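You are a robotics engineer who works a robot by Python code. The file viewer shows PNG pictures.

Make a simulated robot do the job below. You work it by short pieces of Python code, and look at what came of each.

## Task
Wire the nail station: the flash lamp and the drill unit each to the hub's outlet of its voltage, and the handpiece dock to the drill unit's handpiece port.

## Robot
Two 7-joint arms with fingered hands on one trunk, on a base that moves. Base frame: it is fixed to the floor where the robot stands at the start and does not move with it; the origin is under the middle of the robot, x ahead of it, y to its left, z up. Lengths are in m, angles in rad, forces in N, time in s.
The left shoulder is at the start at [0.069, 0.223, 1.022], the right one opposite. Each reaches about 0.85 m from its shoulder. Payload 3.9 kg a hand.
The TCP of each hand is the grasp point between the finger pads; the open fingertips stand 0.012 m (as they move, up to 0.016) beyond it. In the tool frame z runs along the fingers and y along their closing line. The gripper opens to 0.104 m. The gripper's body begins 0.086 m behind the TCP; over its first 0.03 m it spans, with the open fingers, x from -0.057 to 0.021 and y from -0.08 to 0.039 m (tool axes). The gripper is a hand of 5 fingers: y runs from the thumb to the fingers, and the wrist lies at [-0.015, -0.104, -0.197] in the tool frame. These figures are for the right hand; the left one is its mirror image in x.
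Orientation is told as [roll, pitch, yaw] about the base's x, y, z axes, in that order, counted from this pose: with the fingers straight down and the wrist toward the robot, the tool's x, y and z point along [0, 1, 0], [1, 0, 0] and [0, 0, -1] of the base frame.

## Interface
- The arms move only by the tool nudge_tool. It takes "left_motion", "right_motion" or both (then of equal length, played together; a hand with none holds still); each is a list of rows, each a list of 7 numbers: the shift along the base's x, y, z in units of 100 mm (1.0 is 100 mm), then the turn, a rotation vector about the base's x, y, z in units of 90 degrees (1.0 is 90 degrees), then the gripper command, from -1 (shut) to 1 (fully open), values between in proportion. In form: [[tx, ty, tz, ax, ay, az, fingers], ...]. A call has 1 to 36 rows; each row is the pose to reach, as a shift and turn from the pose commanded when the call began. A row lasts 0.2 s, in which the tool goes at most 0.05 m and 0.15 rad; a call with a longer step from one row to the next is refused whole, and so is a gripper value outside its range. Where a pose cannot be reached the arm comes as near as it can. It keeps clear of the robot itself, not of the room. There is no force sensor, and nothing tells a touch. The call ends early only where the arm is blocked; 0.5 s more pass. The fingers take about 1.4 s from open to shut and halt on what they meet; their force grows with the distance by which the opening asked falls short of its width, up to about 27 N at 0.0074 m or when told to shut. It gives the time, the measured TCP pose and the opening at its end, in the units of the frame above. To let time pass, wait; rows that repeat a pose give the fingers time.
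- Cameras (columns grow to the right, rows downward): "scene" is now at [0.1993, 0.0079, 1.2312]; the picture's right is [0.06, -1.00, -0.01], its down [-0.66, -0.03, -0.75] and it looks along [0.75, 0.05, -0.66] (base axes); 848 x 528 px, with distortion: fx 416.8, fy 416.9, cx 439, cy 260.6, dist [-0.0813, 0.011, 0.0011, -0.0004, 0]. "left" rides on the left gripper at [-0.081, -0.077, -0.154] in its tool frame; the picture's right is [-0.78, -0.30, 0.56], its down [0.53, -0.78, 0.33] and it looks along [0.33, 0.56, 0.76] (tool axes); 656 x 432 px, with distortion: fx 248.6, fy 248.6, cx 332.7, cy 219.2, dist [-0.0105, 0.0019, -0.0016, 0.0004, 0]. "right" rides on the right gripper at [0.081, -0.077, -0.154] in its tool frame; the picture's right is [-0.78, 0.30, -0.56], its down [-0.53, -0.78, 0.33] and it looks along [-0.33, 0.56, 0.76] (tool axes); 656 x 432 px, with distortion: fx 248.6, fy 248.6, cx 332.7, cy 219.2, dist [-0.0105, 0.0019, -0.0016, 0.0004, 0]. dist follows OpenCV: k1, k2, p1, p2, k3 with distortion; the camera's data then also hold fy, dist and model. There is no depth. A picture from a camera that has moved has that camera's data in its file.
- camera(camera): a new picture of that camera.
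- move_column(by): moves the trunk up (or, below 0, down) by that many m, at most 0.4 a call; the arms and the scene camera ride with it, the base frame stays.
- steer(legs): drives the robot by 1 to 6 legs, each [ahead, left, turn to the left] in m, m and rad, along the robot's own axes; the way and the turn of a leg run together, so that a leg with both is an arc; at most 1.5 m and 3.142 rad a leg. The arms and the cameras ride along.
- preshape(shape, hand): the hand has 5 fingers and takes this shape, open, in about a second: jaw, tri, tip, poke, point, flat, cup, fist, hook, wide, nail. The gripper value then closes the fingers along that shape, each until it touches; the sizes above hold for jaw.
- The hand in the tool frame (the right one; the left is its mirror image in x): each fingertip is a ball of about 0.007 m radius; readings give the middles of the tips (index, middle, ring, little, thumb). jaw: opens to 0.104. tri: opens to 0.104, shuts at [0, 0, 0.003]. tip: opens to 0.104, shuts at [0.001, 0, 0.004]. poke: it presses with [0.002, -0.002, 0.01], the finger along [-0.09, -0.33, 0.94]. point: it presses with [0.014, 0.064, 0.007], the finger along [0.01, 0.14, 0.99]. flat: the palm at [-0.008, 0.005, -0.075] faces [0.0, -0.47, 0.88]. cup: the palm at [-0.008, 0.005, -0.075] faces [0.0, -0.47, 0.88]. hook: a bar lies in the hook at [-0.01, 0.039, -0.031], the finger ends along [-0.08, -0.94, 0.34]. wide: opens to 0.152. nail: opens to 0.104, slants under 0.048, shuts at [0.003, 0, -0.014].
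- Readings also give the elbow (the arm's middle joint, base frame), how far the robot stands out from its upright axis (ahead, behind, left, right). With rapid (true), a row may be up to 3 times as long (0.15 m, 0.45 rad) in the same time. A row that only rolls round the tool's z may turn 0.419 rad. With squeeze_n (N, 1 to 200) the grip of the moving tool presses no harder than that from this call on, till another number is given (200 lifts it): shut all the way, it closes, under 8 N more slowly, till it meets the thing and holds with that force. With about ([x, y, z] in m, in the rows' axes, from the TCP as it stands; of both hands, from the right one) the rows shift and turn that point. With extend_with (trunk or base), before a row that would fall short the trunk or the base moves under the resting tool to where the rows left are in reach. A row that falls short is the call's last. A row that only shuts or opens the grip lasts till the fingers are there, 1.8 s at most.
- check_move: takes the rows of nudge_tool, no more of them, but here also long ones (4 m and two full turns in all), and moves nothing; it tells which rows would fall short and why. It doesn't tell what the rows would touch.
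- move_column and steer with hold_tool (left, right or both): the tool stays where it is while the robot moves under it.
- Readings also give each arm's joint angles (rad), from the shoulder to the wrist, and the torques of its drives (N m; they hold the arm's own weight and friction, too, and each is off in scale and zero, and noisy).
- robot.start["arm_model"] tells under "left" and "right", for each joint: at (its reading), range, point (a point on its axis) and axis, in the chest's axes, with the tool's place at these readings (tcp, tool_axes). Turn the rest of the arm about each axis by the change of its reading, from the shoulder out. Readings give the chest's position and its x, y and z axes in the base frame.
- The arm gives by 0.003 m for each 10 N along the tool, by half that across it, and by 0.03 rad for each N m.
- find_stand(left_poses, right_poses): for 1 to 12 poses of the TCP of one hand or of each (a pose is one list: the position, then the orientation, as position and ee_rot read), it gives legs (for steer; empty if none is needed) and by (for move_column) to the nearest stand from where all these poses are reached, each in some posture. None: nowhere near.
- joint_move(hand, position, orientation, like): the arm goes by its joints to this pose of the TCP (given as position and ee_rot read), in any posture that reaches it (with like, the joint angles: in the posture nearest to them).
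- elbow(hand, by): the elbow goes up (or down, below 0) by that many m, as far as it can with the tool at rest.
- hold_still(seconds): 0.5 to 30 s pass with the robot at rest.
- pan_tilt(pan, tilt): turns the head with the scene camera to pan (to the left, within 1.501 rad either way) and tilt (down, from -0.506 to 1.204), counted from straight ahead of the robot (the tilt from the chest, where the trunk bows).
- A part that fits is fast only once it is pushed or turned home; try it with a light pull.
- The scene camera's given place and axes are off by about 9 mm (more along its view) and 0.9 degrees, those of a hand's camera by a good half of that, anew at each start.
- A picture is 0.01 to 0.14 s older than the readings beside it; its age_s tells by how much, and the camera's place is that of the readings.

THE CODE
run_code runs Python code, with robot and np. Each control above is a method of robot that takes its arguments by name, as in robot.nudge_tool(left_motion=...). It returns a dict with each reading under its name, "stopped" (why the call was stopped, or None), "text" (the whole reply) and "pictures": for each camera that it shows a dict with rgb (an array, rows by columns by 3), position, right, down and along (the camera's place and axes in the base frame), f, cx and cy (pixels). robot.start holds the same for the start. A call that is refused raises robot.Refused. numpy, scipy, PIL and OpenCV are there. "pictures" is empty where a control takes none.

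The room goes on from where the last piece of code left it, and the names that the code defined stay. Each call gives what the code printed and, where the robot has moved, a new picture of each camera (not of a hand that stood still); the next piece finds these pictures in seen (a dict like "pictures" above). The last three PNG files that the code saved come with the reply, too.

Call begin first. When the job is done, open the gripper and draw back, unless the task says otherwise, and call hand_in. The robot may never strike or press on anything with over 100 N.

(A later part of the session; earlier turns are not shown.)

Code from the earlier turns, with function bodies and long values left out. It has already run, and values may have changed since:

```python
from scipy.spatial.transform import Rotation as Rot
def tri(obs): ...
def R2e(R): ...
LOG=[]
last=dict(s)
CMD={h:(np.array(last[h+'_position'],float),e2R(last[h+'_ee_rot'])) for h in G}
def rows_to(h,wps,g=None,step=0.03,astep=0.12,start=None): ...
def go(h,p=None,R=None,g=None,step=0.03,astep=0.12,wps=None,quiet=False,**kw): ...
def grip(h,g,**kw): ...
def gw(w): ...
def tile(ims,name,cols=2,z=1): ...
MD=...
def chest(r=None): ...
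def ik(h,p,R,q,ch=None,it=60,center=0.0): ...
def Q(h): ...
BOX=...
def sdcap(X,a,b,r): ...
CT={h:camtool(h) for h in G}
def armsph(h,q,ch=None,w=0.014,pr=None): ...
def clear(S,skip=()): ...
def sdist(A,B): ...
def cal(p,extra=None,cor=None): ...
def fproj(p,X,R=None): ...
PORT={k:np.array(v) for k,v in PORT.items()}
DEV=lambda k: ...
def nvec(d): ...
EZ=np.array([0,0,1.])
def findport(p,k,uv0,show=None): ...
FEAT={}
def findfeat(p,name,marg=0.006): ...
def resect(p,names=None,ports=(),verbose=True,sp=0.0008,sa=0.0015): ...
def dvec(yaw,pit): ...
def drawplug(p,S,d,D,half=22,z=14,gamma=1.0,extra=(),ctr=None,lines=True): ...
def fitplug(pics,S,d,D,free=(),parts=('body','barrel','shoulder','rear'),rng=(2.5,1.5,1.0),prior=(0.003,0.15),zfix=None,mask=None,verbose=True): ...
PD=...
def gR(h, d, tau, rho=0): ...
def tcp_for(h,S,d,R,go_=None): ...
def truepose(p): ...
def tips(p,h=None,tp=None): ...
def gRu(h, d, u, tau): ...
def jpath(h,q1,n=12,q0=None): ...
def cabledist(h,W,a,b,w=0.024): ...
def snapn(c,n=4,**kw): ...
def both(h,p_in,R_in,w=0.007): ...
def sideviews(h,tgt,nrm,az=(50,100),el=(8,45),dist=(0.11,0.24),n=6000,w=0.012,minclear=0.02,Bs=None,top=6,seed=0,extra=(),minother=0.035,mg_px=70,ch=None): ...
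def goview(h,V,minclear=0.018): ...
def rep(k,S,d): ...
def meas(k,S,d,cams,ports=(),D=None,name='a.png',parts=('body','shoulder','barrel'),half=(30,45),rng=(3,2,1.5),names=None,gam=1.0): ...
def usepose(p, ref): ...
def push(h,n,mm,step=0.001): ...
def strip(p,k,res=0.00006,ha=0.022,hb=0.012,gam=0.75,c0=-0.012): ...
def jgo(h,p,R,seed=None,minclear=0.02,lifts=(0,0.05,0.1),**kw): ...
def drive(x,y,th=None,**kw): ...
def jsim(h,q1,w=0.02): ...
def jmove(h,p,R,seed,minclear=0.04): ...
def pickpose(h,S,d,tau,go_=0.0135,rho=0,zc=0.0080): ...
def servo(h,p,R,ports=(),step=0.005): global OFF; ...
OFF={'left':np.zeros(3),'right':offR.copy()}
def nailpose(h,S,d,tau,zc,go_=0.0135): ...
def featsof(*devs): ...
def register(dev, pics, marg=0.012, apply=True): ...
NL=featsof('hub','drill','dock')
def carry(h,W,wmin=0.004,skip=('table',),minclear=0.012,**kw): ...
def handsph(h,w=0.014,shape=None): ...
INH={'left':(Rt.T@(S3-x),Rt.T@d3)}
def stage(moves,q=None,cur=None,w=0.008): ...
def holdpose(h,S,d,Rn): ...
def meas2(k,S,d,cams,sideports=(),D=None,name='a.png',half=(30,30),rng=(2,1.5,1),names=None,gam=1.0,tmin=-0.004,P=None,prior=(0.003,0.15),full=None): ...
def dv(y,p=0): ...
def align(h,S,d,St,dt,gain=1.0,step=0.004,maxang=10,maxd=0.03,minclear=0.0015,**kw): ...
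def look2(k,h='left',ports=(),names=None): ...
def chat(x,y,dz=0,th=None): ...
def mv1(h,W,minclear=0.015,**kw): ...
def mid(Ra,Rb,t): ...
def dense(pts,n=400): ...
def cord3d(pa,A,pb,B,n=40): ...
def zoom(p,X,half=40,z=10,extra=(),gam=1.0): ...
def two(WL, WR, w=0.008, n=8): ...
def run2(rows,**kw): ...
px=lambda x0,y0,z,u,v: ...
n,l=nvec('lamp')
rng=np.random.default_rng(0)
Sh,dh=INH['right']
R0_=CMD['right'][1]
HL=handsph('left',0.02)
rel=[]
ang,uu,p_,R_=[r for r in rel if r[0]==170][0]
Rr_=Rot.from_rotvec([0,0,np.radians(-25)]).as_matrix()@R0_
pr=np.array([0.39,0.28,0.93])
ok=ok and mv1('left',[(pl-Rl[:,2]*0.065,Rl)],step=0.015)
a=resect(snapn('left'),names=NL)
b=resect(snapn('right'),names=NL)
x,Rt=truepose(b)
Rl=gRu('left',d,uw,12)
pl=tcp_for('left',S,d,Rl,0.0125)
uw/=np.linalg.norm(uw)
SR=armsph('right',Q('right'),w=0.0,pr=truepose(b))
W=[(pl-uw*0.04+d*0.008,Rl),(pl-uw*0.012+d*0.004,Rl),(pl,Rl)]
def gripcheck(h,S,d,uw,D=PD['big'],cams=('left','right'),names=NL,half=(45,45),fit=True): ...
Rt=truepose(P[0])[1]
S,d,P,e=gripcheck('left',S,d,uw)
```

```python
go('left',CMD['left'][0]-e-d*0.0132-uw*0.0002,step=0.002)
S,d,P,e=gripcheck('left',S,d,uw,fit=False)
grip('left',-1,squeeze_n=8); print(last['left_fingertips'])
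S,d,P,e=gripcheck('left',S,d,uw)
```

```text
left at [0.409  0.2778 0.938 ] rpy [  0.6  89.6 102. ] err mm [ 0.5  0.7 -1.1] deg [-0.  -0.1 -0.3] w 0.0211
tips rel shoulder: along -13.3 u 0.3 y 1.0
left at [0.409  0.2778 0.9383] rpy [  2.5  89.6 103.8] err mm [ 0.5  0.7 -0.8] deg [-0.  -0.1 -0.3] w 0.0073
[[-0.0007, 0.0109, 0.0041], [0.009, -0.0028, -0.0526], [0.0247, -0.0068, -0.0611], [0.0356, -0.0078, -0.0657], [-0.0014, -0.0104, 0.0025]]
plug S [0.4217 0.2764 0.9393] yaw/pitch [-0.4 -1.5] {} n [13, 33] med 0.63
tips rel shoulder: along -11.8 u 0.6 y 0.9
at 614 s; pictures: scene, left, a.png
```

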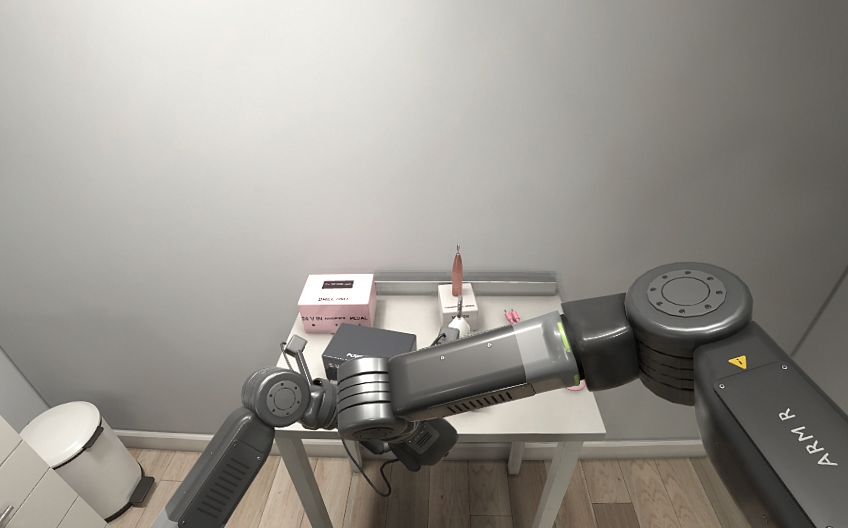

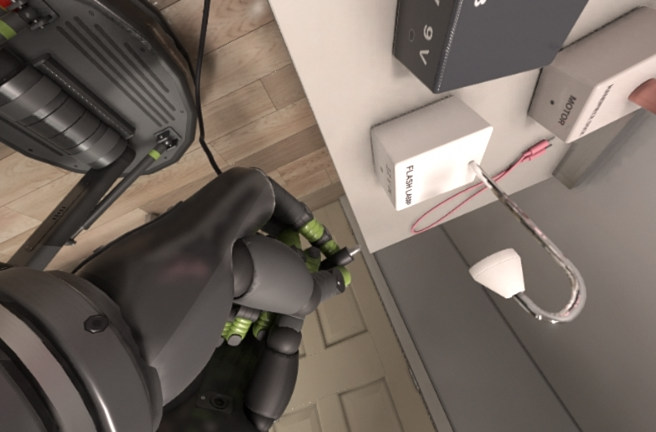

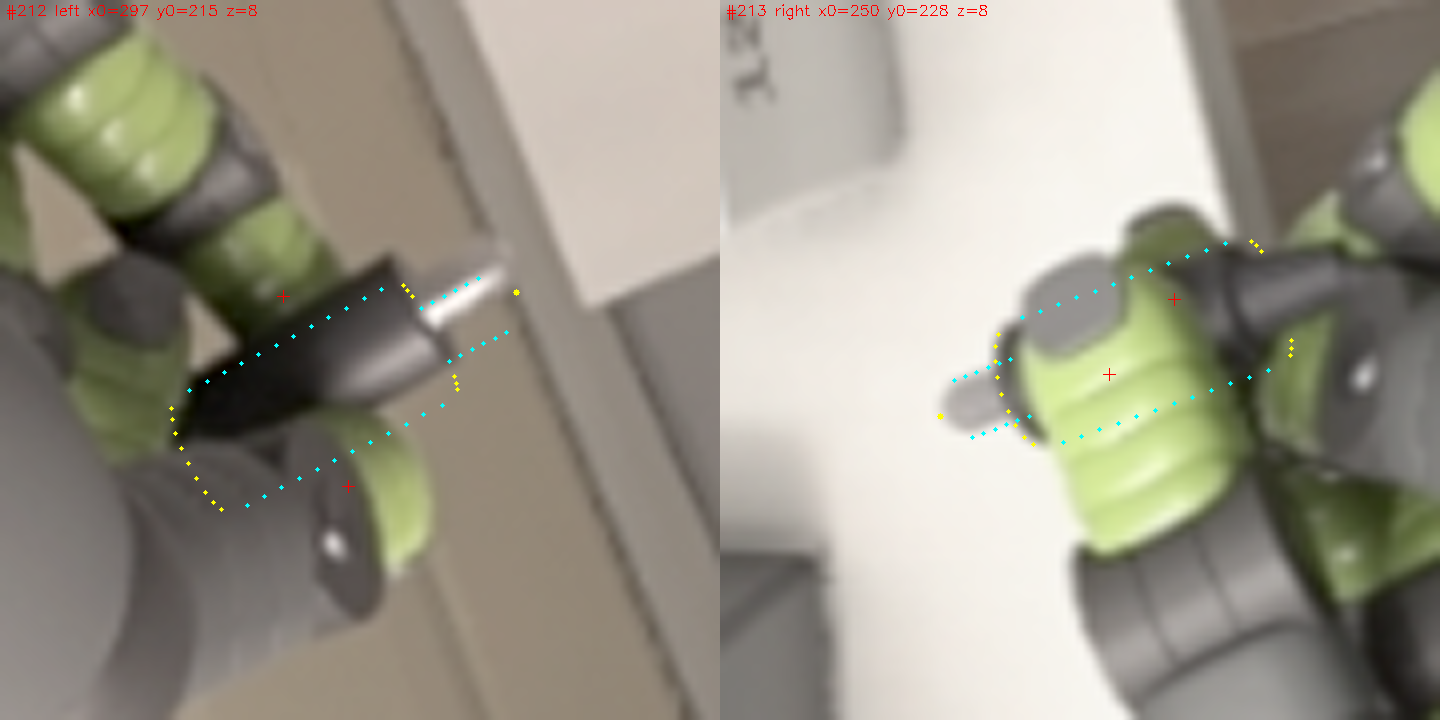

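```python
SL=armsph('left',Q('left'),w=0.008,pr=truepose(P[0])); x,Rt=truepose(P[1]); H=handsph('right',0.012); best=[]
for i in range(300):
    v=-Rt[:,2]+rng.normal(size=3)*0.5; v/=np.linalg.norm(v)
    if v@(-Rt[:,2])<0.8: continue
    ds=[sdist(np.c_[H[:,:3]@Rt.T+x+v*t,H[:,3]],SL) for t in (0,0.004,0.01,0.02,0.04)]; best.append((ds[1]+ds[2],v,np.round(ds,4)))
best.sort(key=lambda o:-o[0]); print(best[0][1],Rt.T@best[0][1],best[0][2]); v=best[0][1]
grip('right',gw(0.012))
p,R=CMD['right']; go('right',p+v*0.03,step=0.005); print(last['left_grip_width'])
go('right',p+v*0.07,step=0.012); print(last['left_grip_width'],last['left_fingertips'])
```

```text
[-0.8334 -0.4979  0.2399] [ 0.1097  0.5356 -0.8373] [-0.0031  0.      0.0052  0.0129  0.0253]
right at [0.3901 0.281  0.9293] rpy [  34.1   39.5 -126.2] err mm [ 0.1  1.  -0.7] deg [-0.4  0.2  0.2] w 0.0129
right at [0.3672 0.266  0.9376] rpy [  34.1   39.6 -126.2] err mm [2.2 0.9 0.4] deg [-0.4  0.2  0.2] w 0.0126
0.0067
right at [0.3316 0.2454 0.9482] rpy [  34.1   39.6 -126.2] err mm [-0.1  0.3  1.4] deg [-0.4  0.2  0.2] w 0.012
0.0066 [[-0.0007, 0.0109, 0.0041], [0.0088, -0.0021, -0.0585], [0.0253, -0.0038, -0.0661], [0.0368, -0.0062, -0.0703], [0.0001, -0.011, 0.003]]
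at 618 s; pictures: scene, right, left
```

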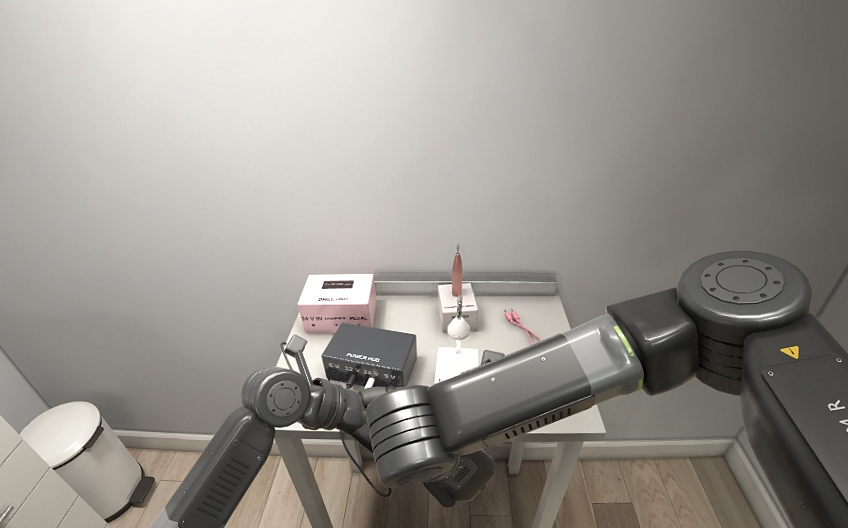

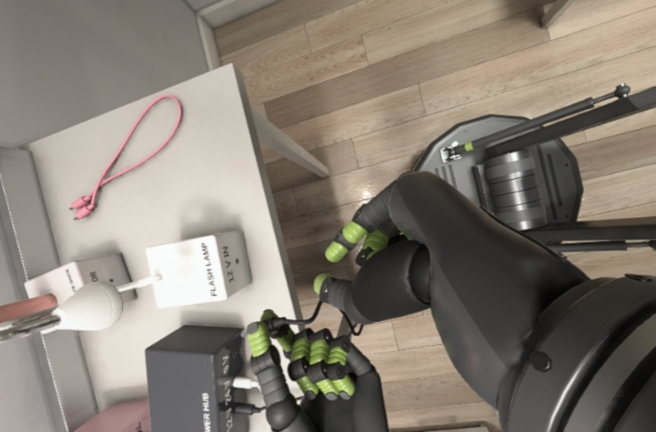

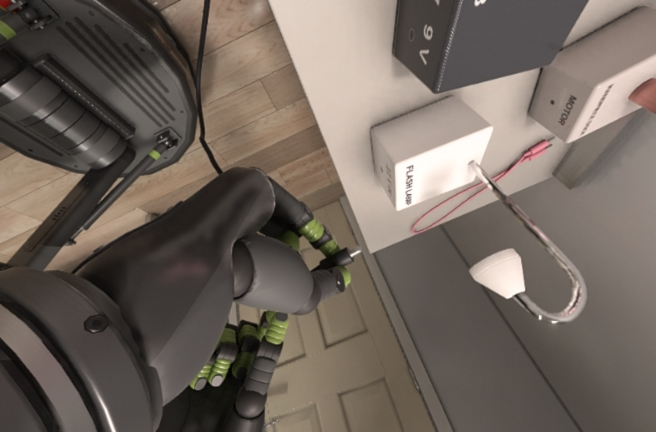

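```python
a=resect(snapn('left'),names=NL,verbose=False); x,Rt=truepose(a)
Rn=gRu('left',d,uw,12); INH['left']=(Rn.T@(S-tcp_for('left',S,d,Rn,0.013)),Rn.T@d)
Rin=gR('left',n,12,-48); pin,Rin=holdpose('left',PORT['lamp'],n,Rin)
q_in,e_=ik('left',pin,Rin,Q('left')); q_h,e_=ik('left',pin-n*0.035,Rin,q_in); print(q_in)
Bs=np.vstack([armsph('left',q_h,w=0.007),armsph('left',q_in,w=0.007)])
p,R=CMD['right']; ok=mv1('right',[(p+np.array([0,-0.06,0.02]),R),(np.array([0.36,0.08,0.98]),R)])
V=sideviews('right',PORT['lamp']-n*0.004,n,az=(55,95),el=(5,25),dist=(0.12,0.24),Bs=Bs,extra=(PORT['lamp']-n*0.03,),n=15000,top=12,minclear=0.03,minother=0.05,seed=1)
for i,o in enumerate(V): print(i,round(o[0],2),o[1].round(3),np.degrees(R2e(o[2])).round(0),o[3].round(2),o[4],o[5])
```

```text
[ 0.8273  0.0821 -0.8484  1.1052  0.6769 -1.4198  2.3399]
right at [0.3586 0.0807 0.9813] rpy [  34.1   39.6 -126.3] err mm [-1.4  0.7  1.3] deg [-0.4  0.1  0.1] w 0.0119
0 1.57 [0.398 0.261 0.726] [ 28.  76. -94.] [ 1.09  0.36 -2.11  1.26  0.42 -0.12 -2.39] (0.0338, 'table', 15) (62, 6, 0.136, 0.058, 49)
1 1.68 [0.368 0.26  0.762] [ -39.   75. -165.] [ 1.23  0.43 -2.22  1.45  0.84 -0.04 -2.47] (0.0536, 'table', 23) (60, 8, 0.165, 0.051, 47)
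2 1.74 [0.376 0.272 0.751] [ 87.  74. -22.] [ 0.91  0.47 -1.84  1.24 -0.1   0.12 -2.4 ] (0.0437, 'table', 23) (59, 8, 0.142, 0.058, 44)
3 1.84 [0.323 0.264 0.786] [110.  75.  17.] [ 1.08  0.52 -2.08  1.29  0.17  0.45 -2.65] (0.0568, 'table', 23) (61, 14, 0.156, 0.068, 50)
4 1.85 [0.372 0.256 0.765] [ 63.  86. -52.] [ 1.06  0.5  -2.03  1.35  0.3   0.1  -2.42] (0.0451, 'table', 23) (64, 8, 0.162, 0.053, 42)
5 1.89 [0.366 0.209 0.726] [ 44.  71. -81.] [ 1.    0.55 -2.    1.45  0.06 -0.31 -2.26] (0.0555, 'table', 15) (58, 7, 0.199, 0.092, 49)
6 1.96 [0.317 0.266 0.815] [153.  76.  52.] [ 1.01  0.6  -1.97  1.39  0.19  0.46 -2.56] (0.0625, 'table', 23) (59, 12, 0.175, 0.059, 48)
7 1.97 [0.341 0.225 0.752] [ -25.   77. -157.] [ 1.04  0.61 -1.99  1.59  0.38 -0.24 -2.24] (0.0828, 'table', 12) (56, 5, 0.219, 0.089, 48)
8 1.97 [0.358 0.225 0.745] [ 37.  62. -72.] [ 1.26  0.46 -2.27  1.51  0.42 -0.26 -2.61] (0.0618, 'table', 13) (57, 23, 0.165, 0.082, 46)
9 1.98 [0.336 0.252 0.77 ] [94. 69. -1.] [ 0.97  0.56 -1.91  1.27 -0.06  0.35 -2.61] (0.0596, 'table', 23) (61, 13, 0.164, 0.073, 46)
10 1.99 [0.339 0.244 0.786] [-62.  74. 173.] [ 1.24  0.56 -2.21  1.59  0.79  0.03 -2.46] (0.0747, 'table', 23) (59, 9, 0.202, 0.057, 46)
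11 2.0 [0.339 0.248 0.784] [ -57.   84. -177.] [ 1.12  0.6  -2.08  1.55  0.45  0.03 -2.41] (0.0733, 'table', 23) (58, 10, 0.195, 0.057, 45)
at 621 s; pictures: scene, right
```

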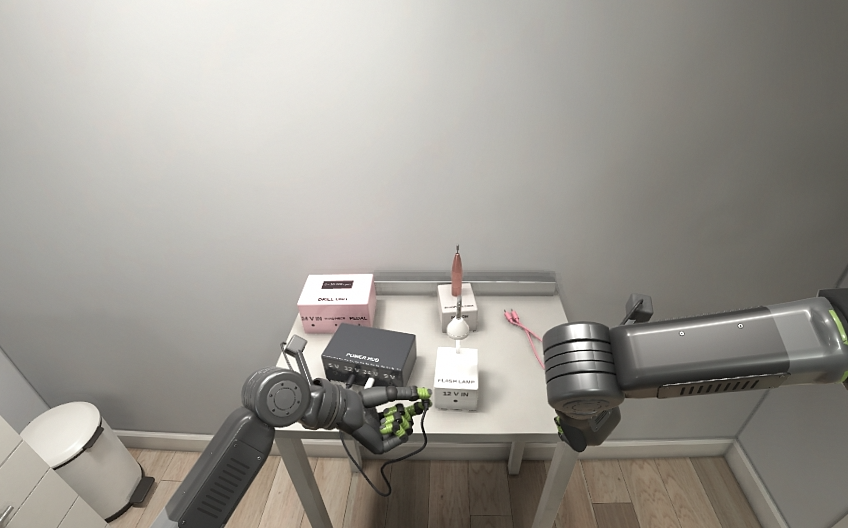

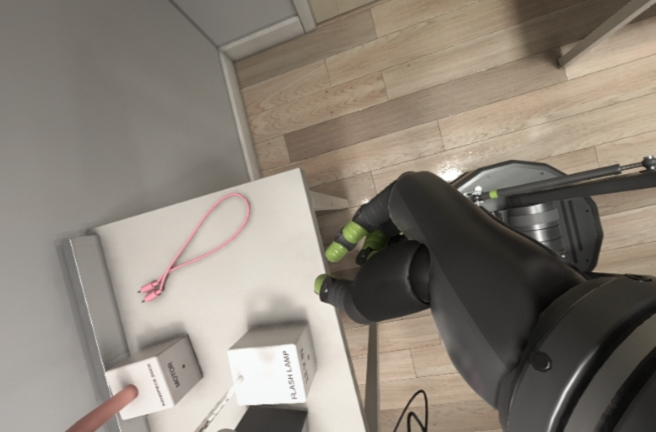

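```python
V=sideviews('right',PORT['lamp']-n*0.004,n,az=(45,85),el=(8,32),dist=(0.14,0.27),Bs=Bs,extra=(PORT['lamp']-n*0.03,),n=30000,top=2000,minclear=0.03,minother=0.07,seed=2)
V=[o for o in V if o[1][1]<0.15 and abs(o[3][5])>0.25]
for i,o in enumerate(V[:12]): print(i,round(o[0],2),o[1].round(3),np.degrees(R2e(o[2])).round(0),o[3].round(2),o[4],o[5])
```

```text
0 2.0 [0.558 0.099 0.912] [-60. -52.  78.] [ 0.56  0.22 -0.31  0.87  2.5  -0.76 -2.71] (0.0444, 'table', 33) (65, 8, 0.166, 0.118, 48)
1 2.02 [0.53  0.102 0.931] [-63. -44.  63.] [ 0.29  0.04 -0.09  1.36  1.88 -0.36 -2.48] (0.0399, 'shade', 13) (45, 16, 0.154, 0.094, 49)
2 2.04 [0.576 0.103 0.876] [-38. -42.  59.] [ 0.65  0.3  -0.57  0.91  2.34 -0.44 -2.31] (0.0398, 'lamp', 14) (65, 16, 0.156, 0.111, 46)
3 2.07 [0.552 0.103 0.884] [-49. -38.  60.] [ 0.48  0.29 -0.47  1.18  2.05 -0.25 -2.25] (0.0435, 'lamp', 15) (54, 13, 0.156, 0.091, 41)
4 2.09 [0.565 0.099 0.882] [-43. -50.  68.] [ 0.65  0.26 -0.46  0.76  2.51 -0.72 -2.54] (0.0417, 'table', 33) (67, 9, 0.172, 0.119, 44)
5 2.13 [0.547 0.117 0.905] [-55. -44.  68.] [ 0.45  0.24 -0.36  1.15  2.29 -0.42 -2.55] (0.0373, 'shade', 13) (53, 13, 0.154, 0.089, 42)
6 2.14 [0.577 0.088 0.88 ] [-33. -42.  57.] [ 0.7   0.35 -0.64  0.88  2.4  -0.47 -2.23] (0.0554, 'lamp', 14) (69, 19, 0.174, 0.129, 49)
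7 2.15 [0.56  0.119 0.918] [-54. -46.  70.] [ 0.52  0.25 -0.4   1.09  2.36 -0.46 -2.55] (0.0336, 'shade', 13) (57, 18, 0.151, 0.1, 48)
8 2.17 [0.52  0.104 0.92 ] [-63. -40.  67.] [ 0.29  0.17 -0.21  1.37  1.98 -0.34 -2.49] (0.0426, 'shade', 13) (46, 12, 0.17, 0.093, 42)
9 2.17 [0.561 0.092 0.9  ] [-44. -46.  66.] [ 0.6   0.35 -0.52  0.98  2.46 -0.52 -2.44] (0.0614, 'lamp', 15) (65, 16, 0.179, 0.125, 47)
10 2.17 [0.577 0.118 0.914] [-59. -53.  86.] [ 0.76  0.18 -0.39  0.52  2.54 -0.99 -2.73] (0.0336, 'table', 23) (73, 9, 0.159, 0.116, 49)
11 2.19 [0.597 0.109 0.881] [-31. -40.  63.] [ 0.88  0.27 -0.74  0.57  2.42 -0.68 -2.24] (0.0457, 'lamp', 14) (78, 24, 0.171, 0.13, 50)
at 621 s; pictures: none, as the robot has not moved
```

```python
def steadyposes(h,k,Bs,side,N=20000,seeds=None,nrange=(0.02,0.085),lat=(0.015,0.03),pitch=(35,80),minother=0.04,minclear=0.015,seed=0,ch=None,azmax=88):
    rng=np.random.default_rng(seed); dev=DEV(k); n,l=nvec(dev); ch=ch or chest(); ct,cR=CT[h]; H=handsph(h,0.0,'tip'); top=BOX[dev][5]; out=[]; lo,hi=MD[h]['rng'].T
    Bl=Bs[[i for i in range(len(Bs)) if i%40 not in(12,15,14,11)]]; HS=np.delete(H,[23,24,27],0)
    for _ in range(N):
        R=Rot.random(random_state=rng).as_matrix(); pit=np.degrees(np.arcsin(-R[2,2]))
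        if not pitch[0]<pit<pitch[1] or R[:,2]@l*side>0: continue
        C=PORT[k]+n*rng.uniform(*nrange)+l*side*rng.uniform(*lat); C[2]=top
        tp=H[[12,15],:3]@R.T; j=tp[:,2].argmin(); p=C+EZ*0.0075-tp[j]
        cam=p+R@ct; v=PORT[k]-n*0.004-cam; D=np.linalg.norm(v); v/=D
        if v@n<np.cos(np.radians(azmax)): continue
        vc=cR.T@R.T@v; u_=vc[:2]/vc[2]*248.6
        if vc[2]<0.2 or abs(u_[0])>270 or abs(u_[1])>165: continue
        if (sdcap(HS[:,:3]@R.T+p,cam,PORT[k]-n*0.004,0)-HS[:,3]).min()<0.012: continue
        S=np.c_[H[:,:3]@R.T+p,H[:,3]]; c=clear(np.delete(S,[11,12,14,15],0))
        if c[0]<minclear or sdist(S,Bs)<minother or (sdcap(Bl[:,:3],cam,PORT[k],0)-Bl[:,3]).min()<0.002: continue
        for s_ in seeds:
            q,e=ik(h,p,R,s_,ch,it=40,center=0.1)
            if e>0.002: continue
            S=armsph(h,q,ch,0.0); c=clear(np.delete(S,[11,12,14,15],0)); od=sdist(S,Bs); mg=np.minimum(q-lo,hi-q).min()
            if c[0]<minclear or od<minother: continue
            el=np.degrees(np.arcsin(-v[2]))
            out.append((el/30+max(0,0.4-mg)*4+max(0,0.03-c[0])*40+max(0,0.3-abs(q[5]))*2-pit/90,p,R,q,c,(round(pit),round(el),round(np.degrees(np.arccos(v@n))),round(D,3),round(od,3),np.round([(C-PORT[k])@n,(C-PORT[k])@l],3)))); break
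    out.sort(key=lambda o:o[0]); return out
V=steadyposes('right','lamp',Bs,-1,N=150000,seeds=[np.array([0.6,0.35,-0.52,1.2,-0.68,-0.3,0.7]),Q('right')])
print(len(V))
for i,o in enumerate(V[:12]): print(i,round(o[0],2),o[1].round(3),np.degrees(R2e(o[2])).round(0),o[3].round(2),o[4],o[5])
```

```text
167
0 0.72 [0.523 0.181 0.882] [-16. -53.  72.] [ 0.92  0.29 -1.13  0.51 -0.22  1.05  0.88] (0.0186, 'lamp', 22) (35, 20, 64, np.float64(0.188), 0.053, array([ 0.05 , -0.028]))
1 0.82 [0.537 0.182 0.882] [-29. -46.  82.] [ 0.95  0.29 -1.14  0.54 -0.3   0.98  0.79] (0.0156, 'shade', 12) (38, 20, 66, np.float64(0.178), 0.055, array([ 0.064, -0.025]))
2 0.85 [0.507 0.183 0.882] [ -5. -49.  56.] [ 0.89  0.49 -1.28  0.96 -0.04  0.64  0.94] (0.0193, 'lamp', 22) (41, 26, 55, np.float64(0.197), 0.042, array([ 0.032, -0.029]))
3 0.86 [0.514 0.187 0.882] [-19. -50.  74.] [ 0.9   0.37 -1.17  0.71 -0.22  0.91  0.87] (0.0151, 'lamp', 22) (37, 20, 60, np.float64(0.189), 0.041, array([ 0.04 , -0.023]))
4 0.89 [0.508 0.182 0.882] [ -0. -53.  50.] [ 0.81  0.46 -1.16  0.94 -0.06  0.66  0.95] (0.0179, 'lamp', 22) (37, 25, 53, np.float64(0.194), 0.043, array([ 0.033, -0.029]))
5 0.93 [0.546 0.175 0.882] [-20. -47.  68.] [ 0.94  0.35 -1.2   0.69 -0.2   0.77  0.86] (0.0165, 'shade', 21) (40, 25, 64, np.float64(0.173), 0.068, array([ 0.073, -0.029]))
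6 1.02 [0.529 0.182 0.882] [-10. -47.  69.] [ 1.02  0.3  -1.37  0.53 -0.11  0.97  0.98] (0.0152, 'shade', 11) (42, 27, 67, np.float64(0.191), 0.057, array([ 0.055, -0.026]))
7 1.02 [0.512 0.181 0.882] [-10. -46.  49.] [ 0.8   0.53 -1.17  1.17 -0.02  0.31  0.82] (0.0163, 'shade', 11) (43, 28, 48, np.float64(0.187), 0.046, array([ 0.037, -0.03 ]))
8 1.14 [0.549 0.173 0.882] [  6. -50.  40.] [ 0.92  0.37 -1.25  0.73  0.02  0.66  1.02] (0.0181, 'lamp', 22) (40, 33, 63, np.float64(0.173), 0.075, array([ 0.075, -0.03 ]))
9 1.14 [0.539 0.174 0.882] [ 20. -47.  33.] [ 1.01  0.37 -1.46  0.66  0.17  0.76  1.19] (0.0204, 'lamp', 22) (40, 36, 67, np.float64(0.191), 0.068, array([ 0.064, -0.03 ]))
10 1.17 [0.507 0.182 0.882] [ 16. -44.  34.] [ 0.97  0.53 -1.47  1.05  0.25  0.48  1.05] (0.018, 'shade', 11) (43, 35, 57, np.float64(0.204), 0.04, array([ 0.03 , -0.029]))
11 1.2 [0.526 0.177 0.881] [ 31. -41.  28.] [ 1.07  0.38 -1.63  0.68  0.27  0.78  1.34] (0.0216, 'lamp', 22) (40, 39, 70, np.float64(0.206), 0.057, array([ 0.049, -0.029]))
at 621 s; pictures: none, as the robot has not moved
```

```python
o=V[5]; ps,Rs=o[1],o[2]
grip('right',-1,squeeze_n=10)
r=jmove('right',ps+np.array([-0.08,-0.13,0.06]),Rs,o[3])
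print(last['left_grip_width'])
if r is not None:
    ph=pin-n*0.035+EZ*0.002
    ok=carry('left',[(ph-n*0.02+EZ*0.05,Rin),(ph,Rin)],step=0.012,astep=0.07,minclear=0.01)
    ok=ok and mv1('right',[(ps+np.array([-0.02,-0.06,0.02]),Rs),(ps+np.array([0,-0.012,0.012]),Rs)],step=0.012,minclear=0.008)
```

```text
right at [0.3587 0.0809 0.9813] rpy [  34.1   39.6 -126.2] err mm [-1.3  0.9  1.3] deg [-0.4  0.1  0.2] w 0.0001
[ 0.8708  0.8276 -1.1542  1.1605 -0.1799  0.7812  0.9835] 0.0 ((0.0341, 'shade', 13), 0.107, array([0.3667, 0.0357, 0.9272]), array([0.5499, 0.1071, 1.024 ]))
NOT MOVED
0.0065
at 622 s; pictures: scene, right
```

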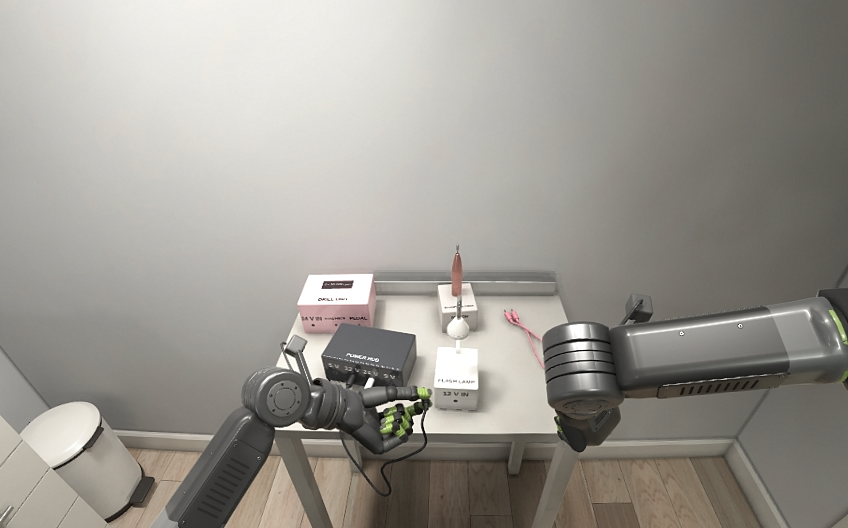

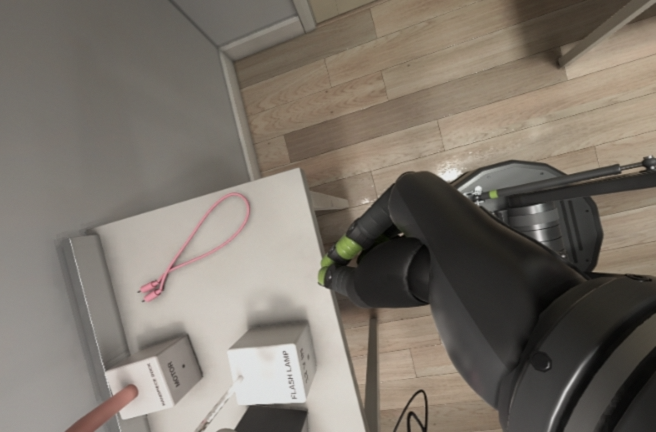

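```python
ok=mv1('right',[((0.33,-0.03,1.0),CMD['right'][1])])
r=jmove('right',np.array([0.42,-0.03,0.97]),Rs,o[3],minclear=0.07)
print(last['left_grip_width'])
if r is not None:
    ph=pin-n*0.035+EZ*0.002
    ok=carry('left',[(ph-n*0.02+EZ*0.05,Rin),(ph,Rin)],step=0.012,astep=0.07,minclear=0.01)
    ok=ok and mv1('right',[(ps+np.array([-0.02,-0.06,0.02]),Rs),(ps+np.array([0,-0.012,0.012]),Rs)],step=0.02,minclear=0.008)
```

```text
right at [ 0.3282 -0.0284  0.9992] rpy [  34.1   39.7 -126.2] err mm [-1.8  1.6 -0.8] deg [-0.3  0.1  0.2] w 0.0001
[ 0.8434  1.0252 -1.1204  1.2229 -0.1366  0.9088  1.006 ] 0.0 ((0.1467, 'table', 12), 0.233, array([ 0.3371, -0.0463,  0.9554]), array([ 0.516 , -0.0173,  1.0589]))
[ 0.834  1.03  -1.117  1.232 -0.127  0.904  0.993] [-0.1 -0.2  1.3]
0.0077
left at [0.4107 0.2309 0.8834] rpy [-11.8  47.9  78.9] err mm [-2.1 -0.6 -0.9] deg [0.1 0.1 0.2] w 0.0077
left at [0.4314 0.2273 0.8339] rpy [-11.8  47.9  78.8] err mm [-1.  -0.2 -0.4] deg [0.1 0.1 0.1] w 0.0081
right at [0.5456 0.1642 0.8947] rpy [-20.4 -46.9  68.4] err mm [0.1 0.9 0.9] deg [ 0.1 -0.2 -0.1] w 0.0001
at 637 s; pictures: scene, right, left
```

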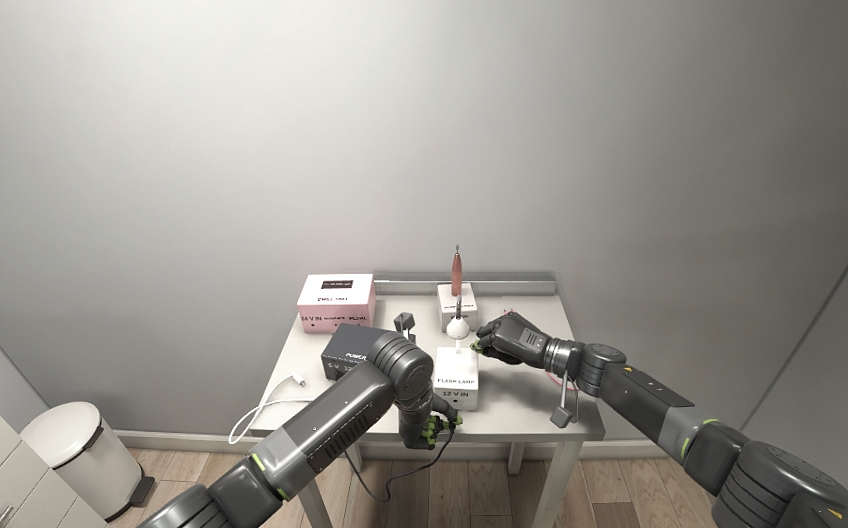

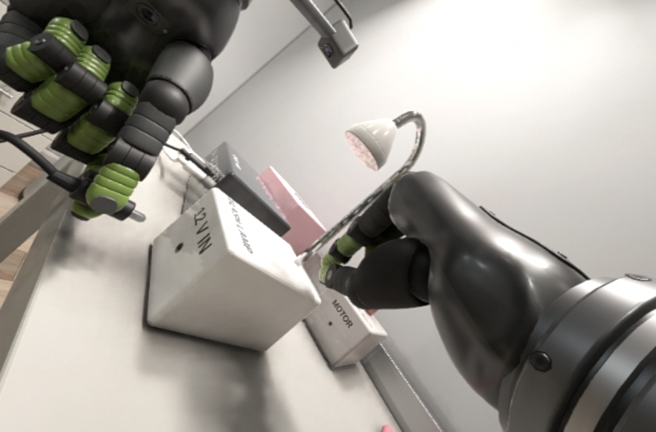

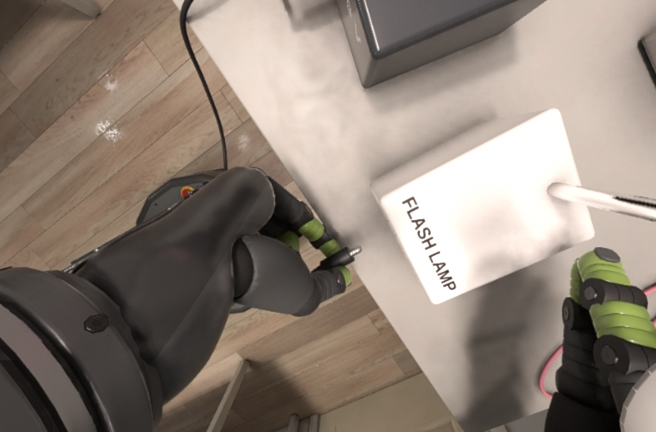

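```python
a=resect(snapn('left'),names=NL); b=resect(snapn('right'),names=NL)
print(featsof('lamp'))
PP=[LOG[i] for i in (185,187,191,200,201,202,204,205,206,207)]+[a,b]
for k in featsof('lamp'):
    obs=[]
    for p in PP:
        o_=findfeat(p,k,0.005)
        if o_ and len(p.get('res',{}))>=3: obs.append((cal(p),o_[0]))
    if len(obs)>=2:
        X,r_=tri(obs); print(k,FEAT[k]['X'],((X-FEAT[k]['X'])*1e3).round(2),len(obs),np.abs(r_).max())
obs=[]
for p in PP:
    pc=cal(p); v=PORT['lamp']-pc['position']; v/=np.linalg.norm(v)
    if v@n<0.2 or len(p.get('res',{}))<2: continue
    try: u_,cc=findport(p,'lamp',fproj(pc,PORT['lamp'])[0])
    except Exception as ex: continue
    if cc>0.9: obs.append((pc,u_)); print(p['id'],(u_-fproj(pc,PORT['lamp'])[0]).round(2))
X,r_=tri(obs); print((X-PORT['lamp'])*1e3,r_)
```

```text
resect 215 nothing
resect 216 right 2 max px 0.02 TkB [-0.5  0.3 -0.1] [-0.02 -0.03  0.01]
['TlA', 'TlB', 'TlC', 'TlD']
TlA [0.4826 0.2282 0.8498] [ 0.41  0.24 -0.18] 7 0.2
TlB [0.4776 0.2035 0.8497] [ 0.33  0.16 -0.13] 7 0.3
TlC [0.4964 0.2271 0.8677] [ 0.8   0.18 -1.05] 8 0.1
TlD [0.4902 0.1952 0.8669] [ 0.42  0.13 -0.24] 8 0.1
185 [-0.26  0.06]
191 [-0.07  0.  ]
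200 [-0.45  0.08]
201 [-0.15  0.24]
202 [-0.47  0.09]
205 [-0.15  0.3 ]
207 [-0.15  0.31]
216 [ 0.23 -0.39]
[ 0.3     0.2503 -0.0559] [array([-0., -0.]), array([ 0.2, -0.2]), array([ 0.1, -0. ]), array([0., 0.]), array([ 0.1, -0. ]), array([ 0., -0.]), array([ 0., -0.]), array([0. , 0.3])]
at 640 s; pictures: none, as the robot has not moved
```

```python
PORT['lamp']=X.copy()
for k in featsof('lamp'):
    obs=[(cal(p),o_[0]) for p in PP if len(p.get('res',{}))>=3 and (o_:=findfeat(p,k,0.005))]
    FEAT[k]['X']=tri(obs)[0]
resect(a); resect(b,ports=('lamp',)); print(a['res'],b['res'])
x,Rt=truepose(a); S=x+Rt@INH['left'][0]; d=Rt@INH['left'][1]
tile([drawplug(a,S,d,PD['big'],40,10),drawplug(b,S,d,PD['big'],40,10)],'a.png',2)
```

```text
resect 215 left 2 max px 0.04 TlC [ 0.3 -1.2 -0.1] [0.03 0.   0.01]
resect 216 right 6 max px 0.21 lamp [-0.1  0.5 -0.1] [-0.   -0.09  0.03]
{'TlC': array([ 0.0355, -0.0319]), 'TlD': array([-0.0333,  0.0202])} {'TlA': array([ 0.1871, -0.0832]), 'TlB': array([ 0.084 , -0.0509]), 'TlD': array([-0.0353, -0.01  ]), 'TkA': array([-0.0072, -0.0145]), 'TkB': array([-0.05  , -0.0087]), 'lamp': array([-0.2132,  0.2053])}
at 640 s; pictures: a.png
```

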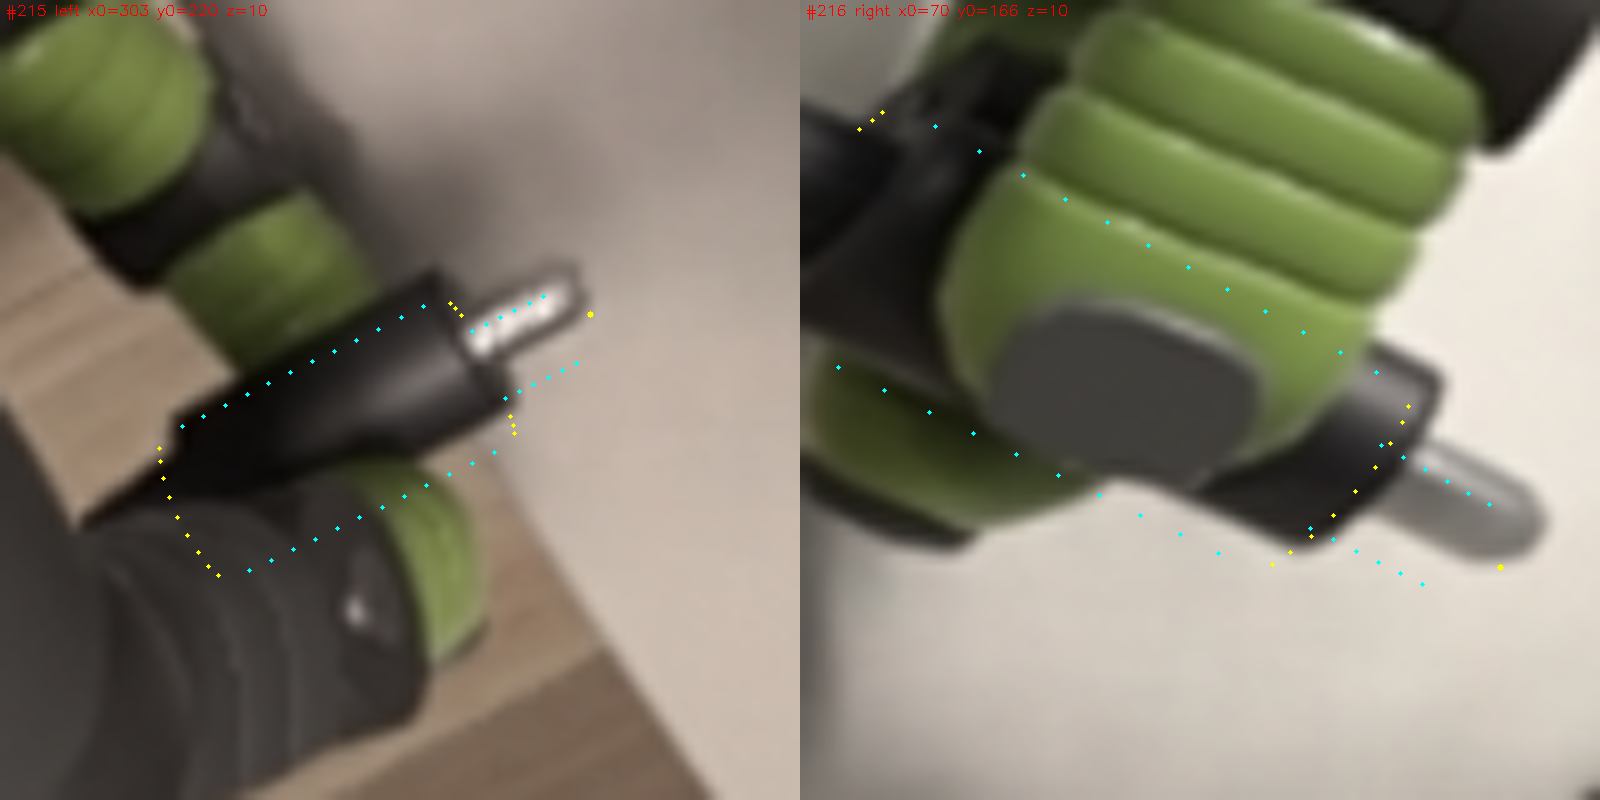

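```python
T,r1=tri([(cal(a),px(303,220,10,590,283)),(cal(b),px(70,166,10,1546-800,530))])
S,r2=tri([(cal(a),px(303,220,10,473,337)),(cal(b),px(70,166,10,1372-800,462))]); print(r1,r2,np.linalg.norm(T-S))
d=(T-S)/np.linalg.norm(T-S); rep('lamp',S,d)
S,d,P=meas2('lamp',S,d,('left','right'),P=[a,b],full=lambda e:e[2]@l>0,half=(35,39),tmin=-0.0035)
x,Rt=truepose(a); INH['left']=(Rt.T@(S-x),Rt.T@d); print(INH['left'],last['left_fingertips'])
```

```text
[array([-0.2,  0. ]), array([0.2, 0.1])] [array([ 0.4, -0.1]), array([-0.5, -0.4])] 0.009435574125376009
tip: along -24.8 left 4.91 up 3.88 | shoulder: along -34.23 left 4.58 up 2.77 | yaw 2.0 pitch 6.7
plug S [0.4471 0.2269 0.8327] yaw/pitch [-8.2  0.5] {} n [32, 25] med 0.25
tip: along -25.0 left 5.14 up 2.83 | shoulder: along -34.44 left 4.59 up 2.74 | yaw 3.3 pitch 0.5
(array([-0.0144,  0.0014,  0.0041]), array([-0.9869,  0.0289,  0.1585])) [[-0.0017, 0.0107, 0.0036], [0.0088, -0.0021, -0.0585], [0.0253, -0.0038, -0.0661], [0.0368, -0.0062, -0.0703], [-0.0016, -0.0112, 0.0034]]
at 640 s; pictures: a.png
```

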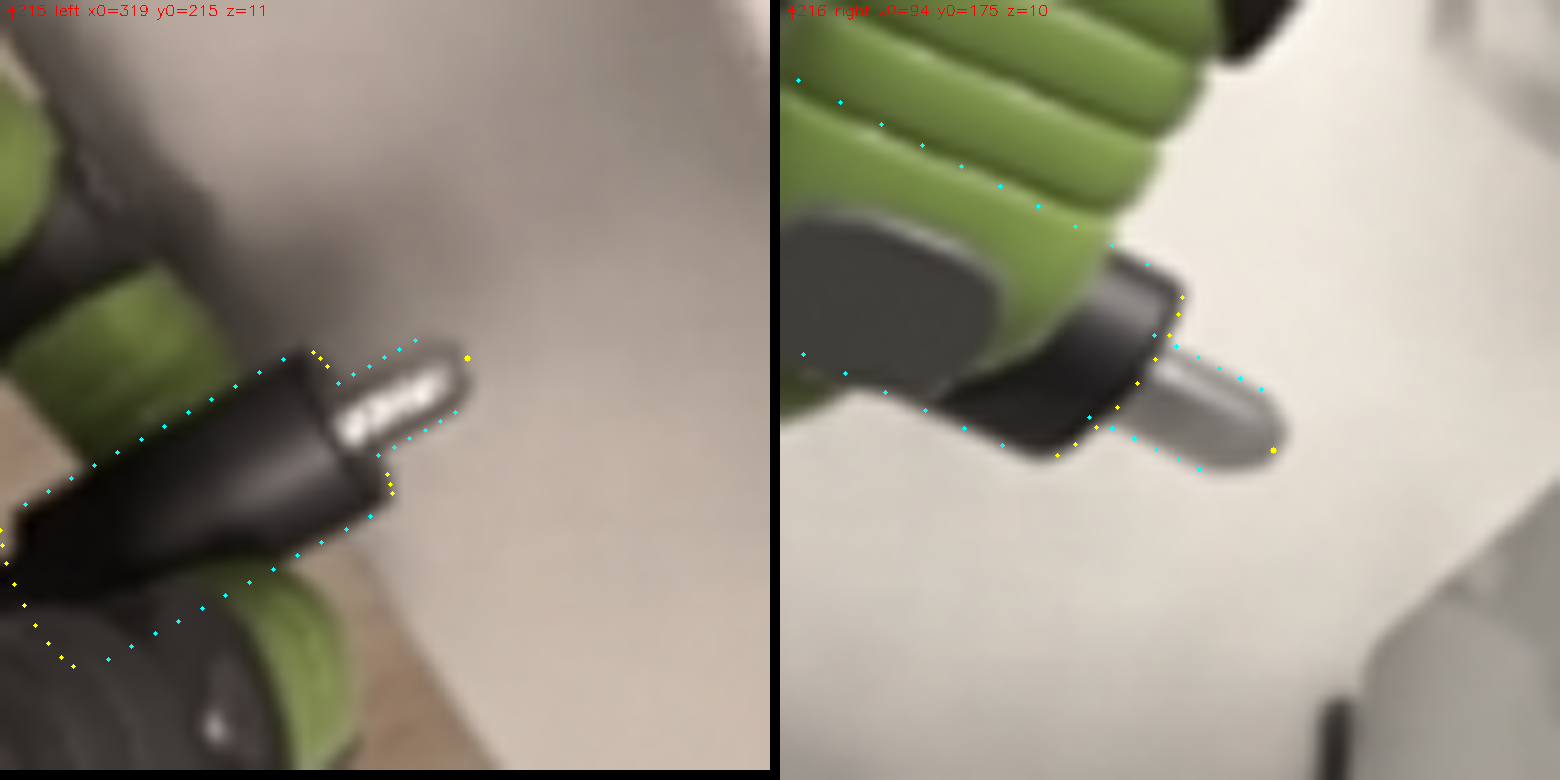

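```python
OFF['right']=CMD['right'][0]-truepose(b)[0]; print(OFF['right']*1e3)
go('right',ps+l*0.003+EZ*0.005+OFF['right'],step=0.004)
for i in range(4):
    push('right',-EZ,2.5)
b=resect(snapn('right'),ports=('lamp',)); print(tips(b))
```

```text
[-0.6213 -1.0855  0.0373]
right at [0.5462 0.1766 0.8868] rpy [-20.4 -46.9  68.4] err mm [ 0.7 -0.5 -0.1] deg [ 0.1 -0.2 -0.1] w 0.0001
right at [0.5459 0.1781 0.8845] rpy [-20.4 -46.9  68.4] err mm [0.4 1.  0.1] deg [ 0.1 -0.2 -0.1] w 0.0001
dtau [ 0.79  0.52 -0.53  0.5  -0.07 -0.16  0.12] F~ [-1.1 -0.6  1.2] [[0.0023, 0.0037, 0.0043], [-0.0002, -0.0058, 0.0028]]
right at [0.5455 0.1777 0.8817] rpy [-20.5 -46.9  68.5] err mm [ 0.   0.6 -0.2] deg [ 0.1 -0.2 -0.2] w 0.0001
dtau [-0.92 -0.4   0.41 -0.42  0.02  0.17 -0.06] F~ [ 0.5  0.5 -1.1] [[0.0023, 0.0037, 0.0043], [-0.0002, -0.0058, 0.0028]]
right at [0.5449 0.178  0.8818] rpy [-20.6 -46.9  68.5] err mm [-0.6  0.9  2.4] deg [ 0.1 -0.3 -0.2] w 0.0001
dtau [-1.38  0.29 -1.01 -0.31 -0.3  -0.5  -0.02] F~ [ 0.1  0.1 -2.3] [[0.0011, 0.005, 0.0044], [-0.0016, -0.0038, 0.004]]
right at [0.5459 0.1784 0.8814] rpy [-20.6 -47.1  68.6] err mm [0.4 1.3 4.5] deg [ 0.3 -0.4 -0.1] w 0.0001
dtau [-0.52  0.44 -0.72 -1.71 -0.38 -0.55 -0.06] F~ [ 4.1 -0.  -3.6] [[0.0011, 0.005, 0.0044], [-0.0019, -0.0043, 0.0026]]
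resect 217 right 5 max px 0.17 TkB [0.3 0.8 0.5] [ 0.03 -0.03 -0.02]
[[0.5485 0.1844 0.8803]
 [0.5474 0.1758 0.8753]]
at 647 s; pictures: scene, right
```

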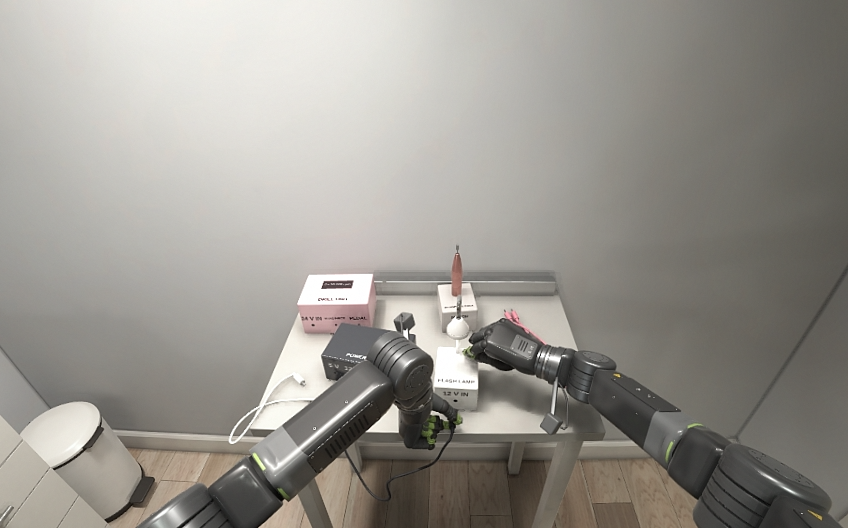

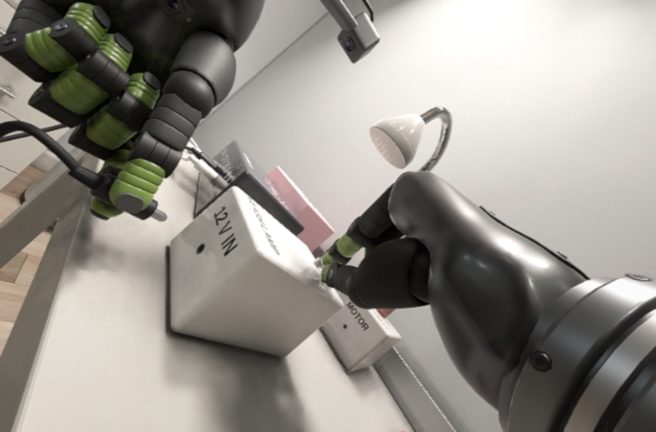

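```python
push('right',-EZ,2.5)
S,d=align('left',S,d,PORT['lamp']-n*0.028,n)
S,d=align('left',S,d,PORT['lamp']-n*0.0155,n)
S,d,P=meas2('lamp',S,d,('left','right'),sideports=('lamp',),full=lambda e:e[2]@l>0,half=(35,39),tmin=-0.0035,rng=(3,2,1)); print(P[1]['res'],P[0]['res'])
```

```text
right at [0.5469 0.1776 0.8769] rpy [-20.6 -47.   68.4] err mm [1.4 0.5 2.5] deg [ 0.2 -0.4 -0.3] w 0.0001
dtau [-0.07 -0.76  0.31  1.02  0.2   0.47  0.01] F~ [-2.3  0.7  1.6] [[0.0021, 0.0067, 0.0051], [-0.0037, -0.0016, 0.0017]]
left at [0.4366 0.2234 0.8307] rpy [-11.   47.8  76. ] err mm [-1.2  0.8 -1. ] deg [0.2 0.1 0. ] w 0.0075
left at [0.4497 0.2209 0.8325] rpy [-11.   47.8  76. ] err mm [-0.4  0.8  0.8] deg [0.2 0.1 0. ] w 0.0075
resect 218 left 2 max px 0.06 TlC [ 0.3 -1.3 -1.1] [ 0.01  0.02 -0.01]
resect 219 right 4 max px 0.15 lamp [0.4 0.4 0.7] [-0.02  0.07 -0.02]
plug S [0.4654 0.219  0.8301] yaw/pitch [-10.1  -1.7] {} n [28, 17] med 0.33
tip: along -5.4 left 0.70 up -0.10 | shoulder: along -14.94 left 0.47 up 0.18 | yaw 1.4 pitch -1.7
{'TlA': array([-0.074 ,  0.0165]), 'TlB': array([-0.0648,  0.0501]), 'TkB': array([0.0236, 0.0156]), 'lamp': array([ 0.1474, -0.0731])} {'TlC': array([-0.0299, -0.0586]), 'TlD': array([0.0349, 0.0474])}
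at 652 s; pictures: scene, right, left, a.png
```

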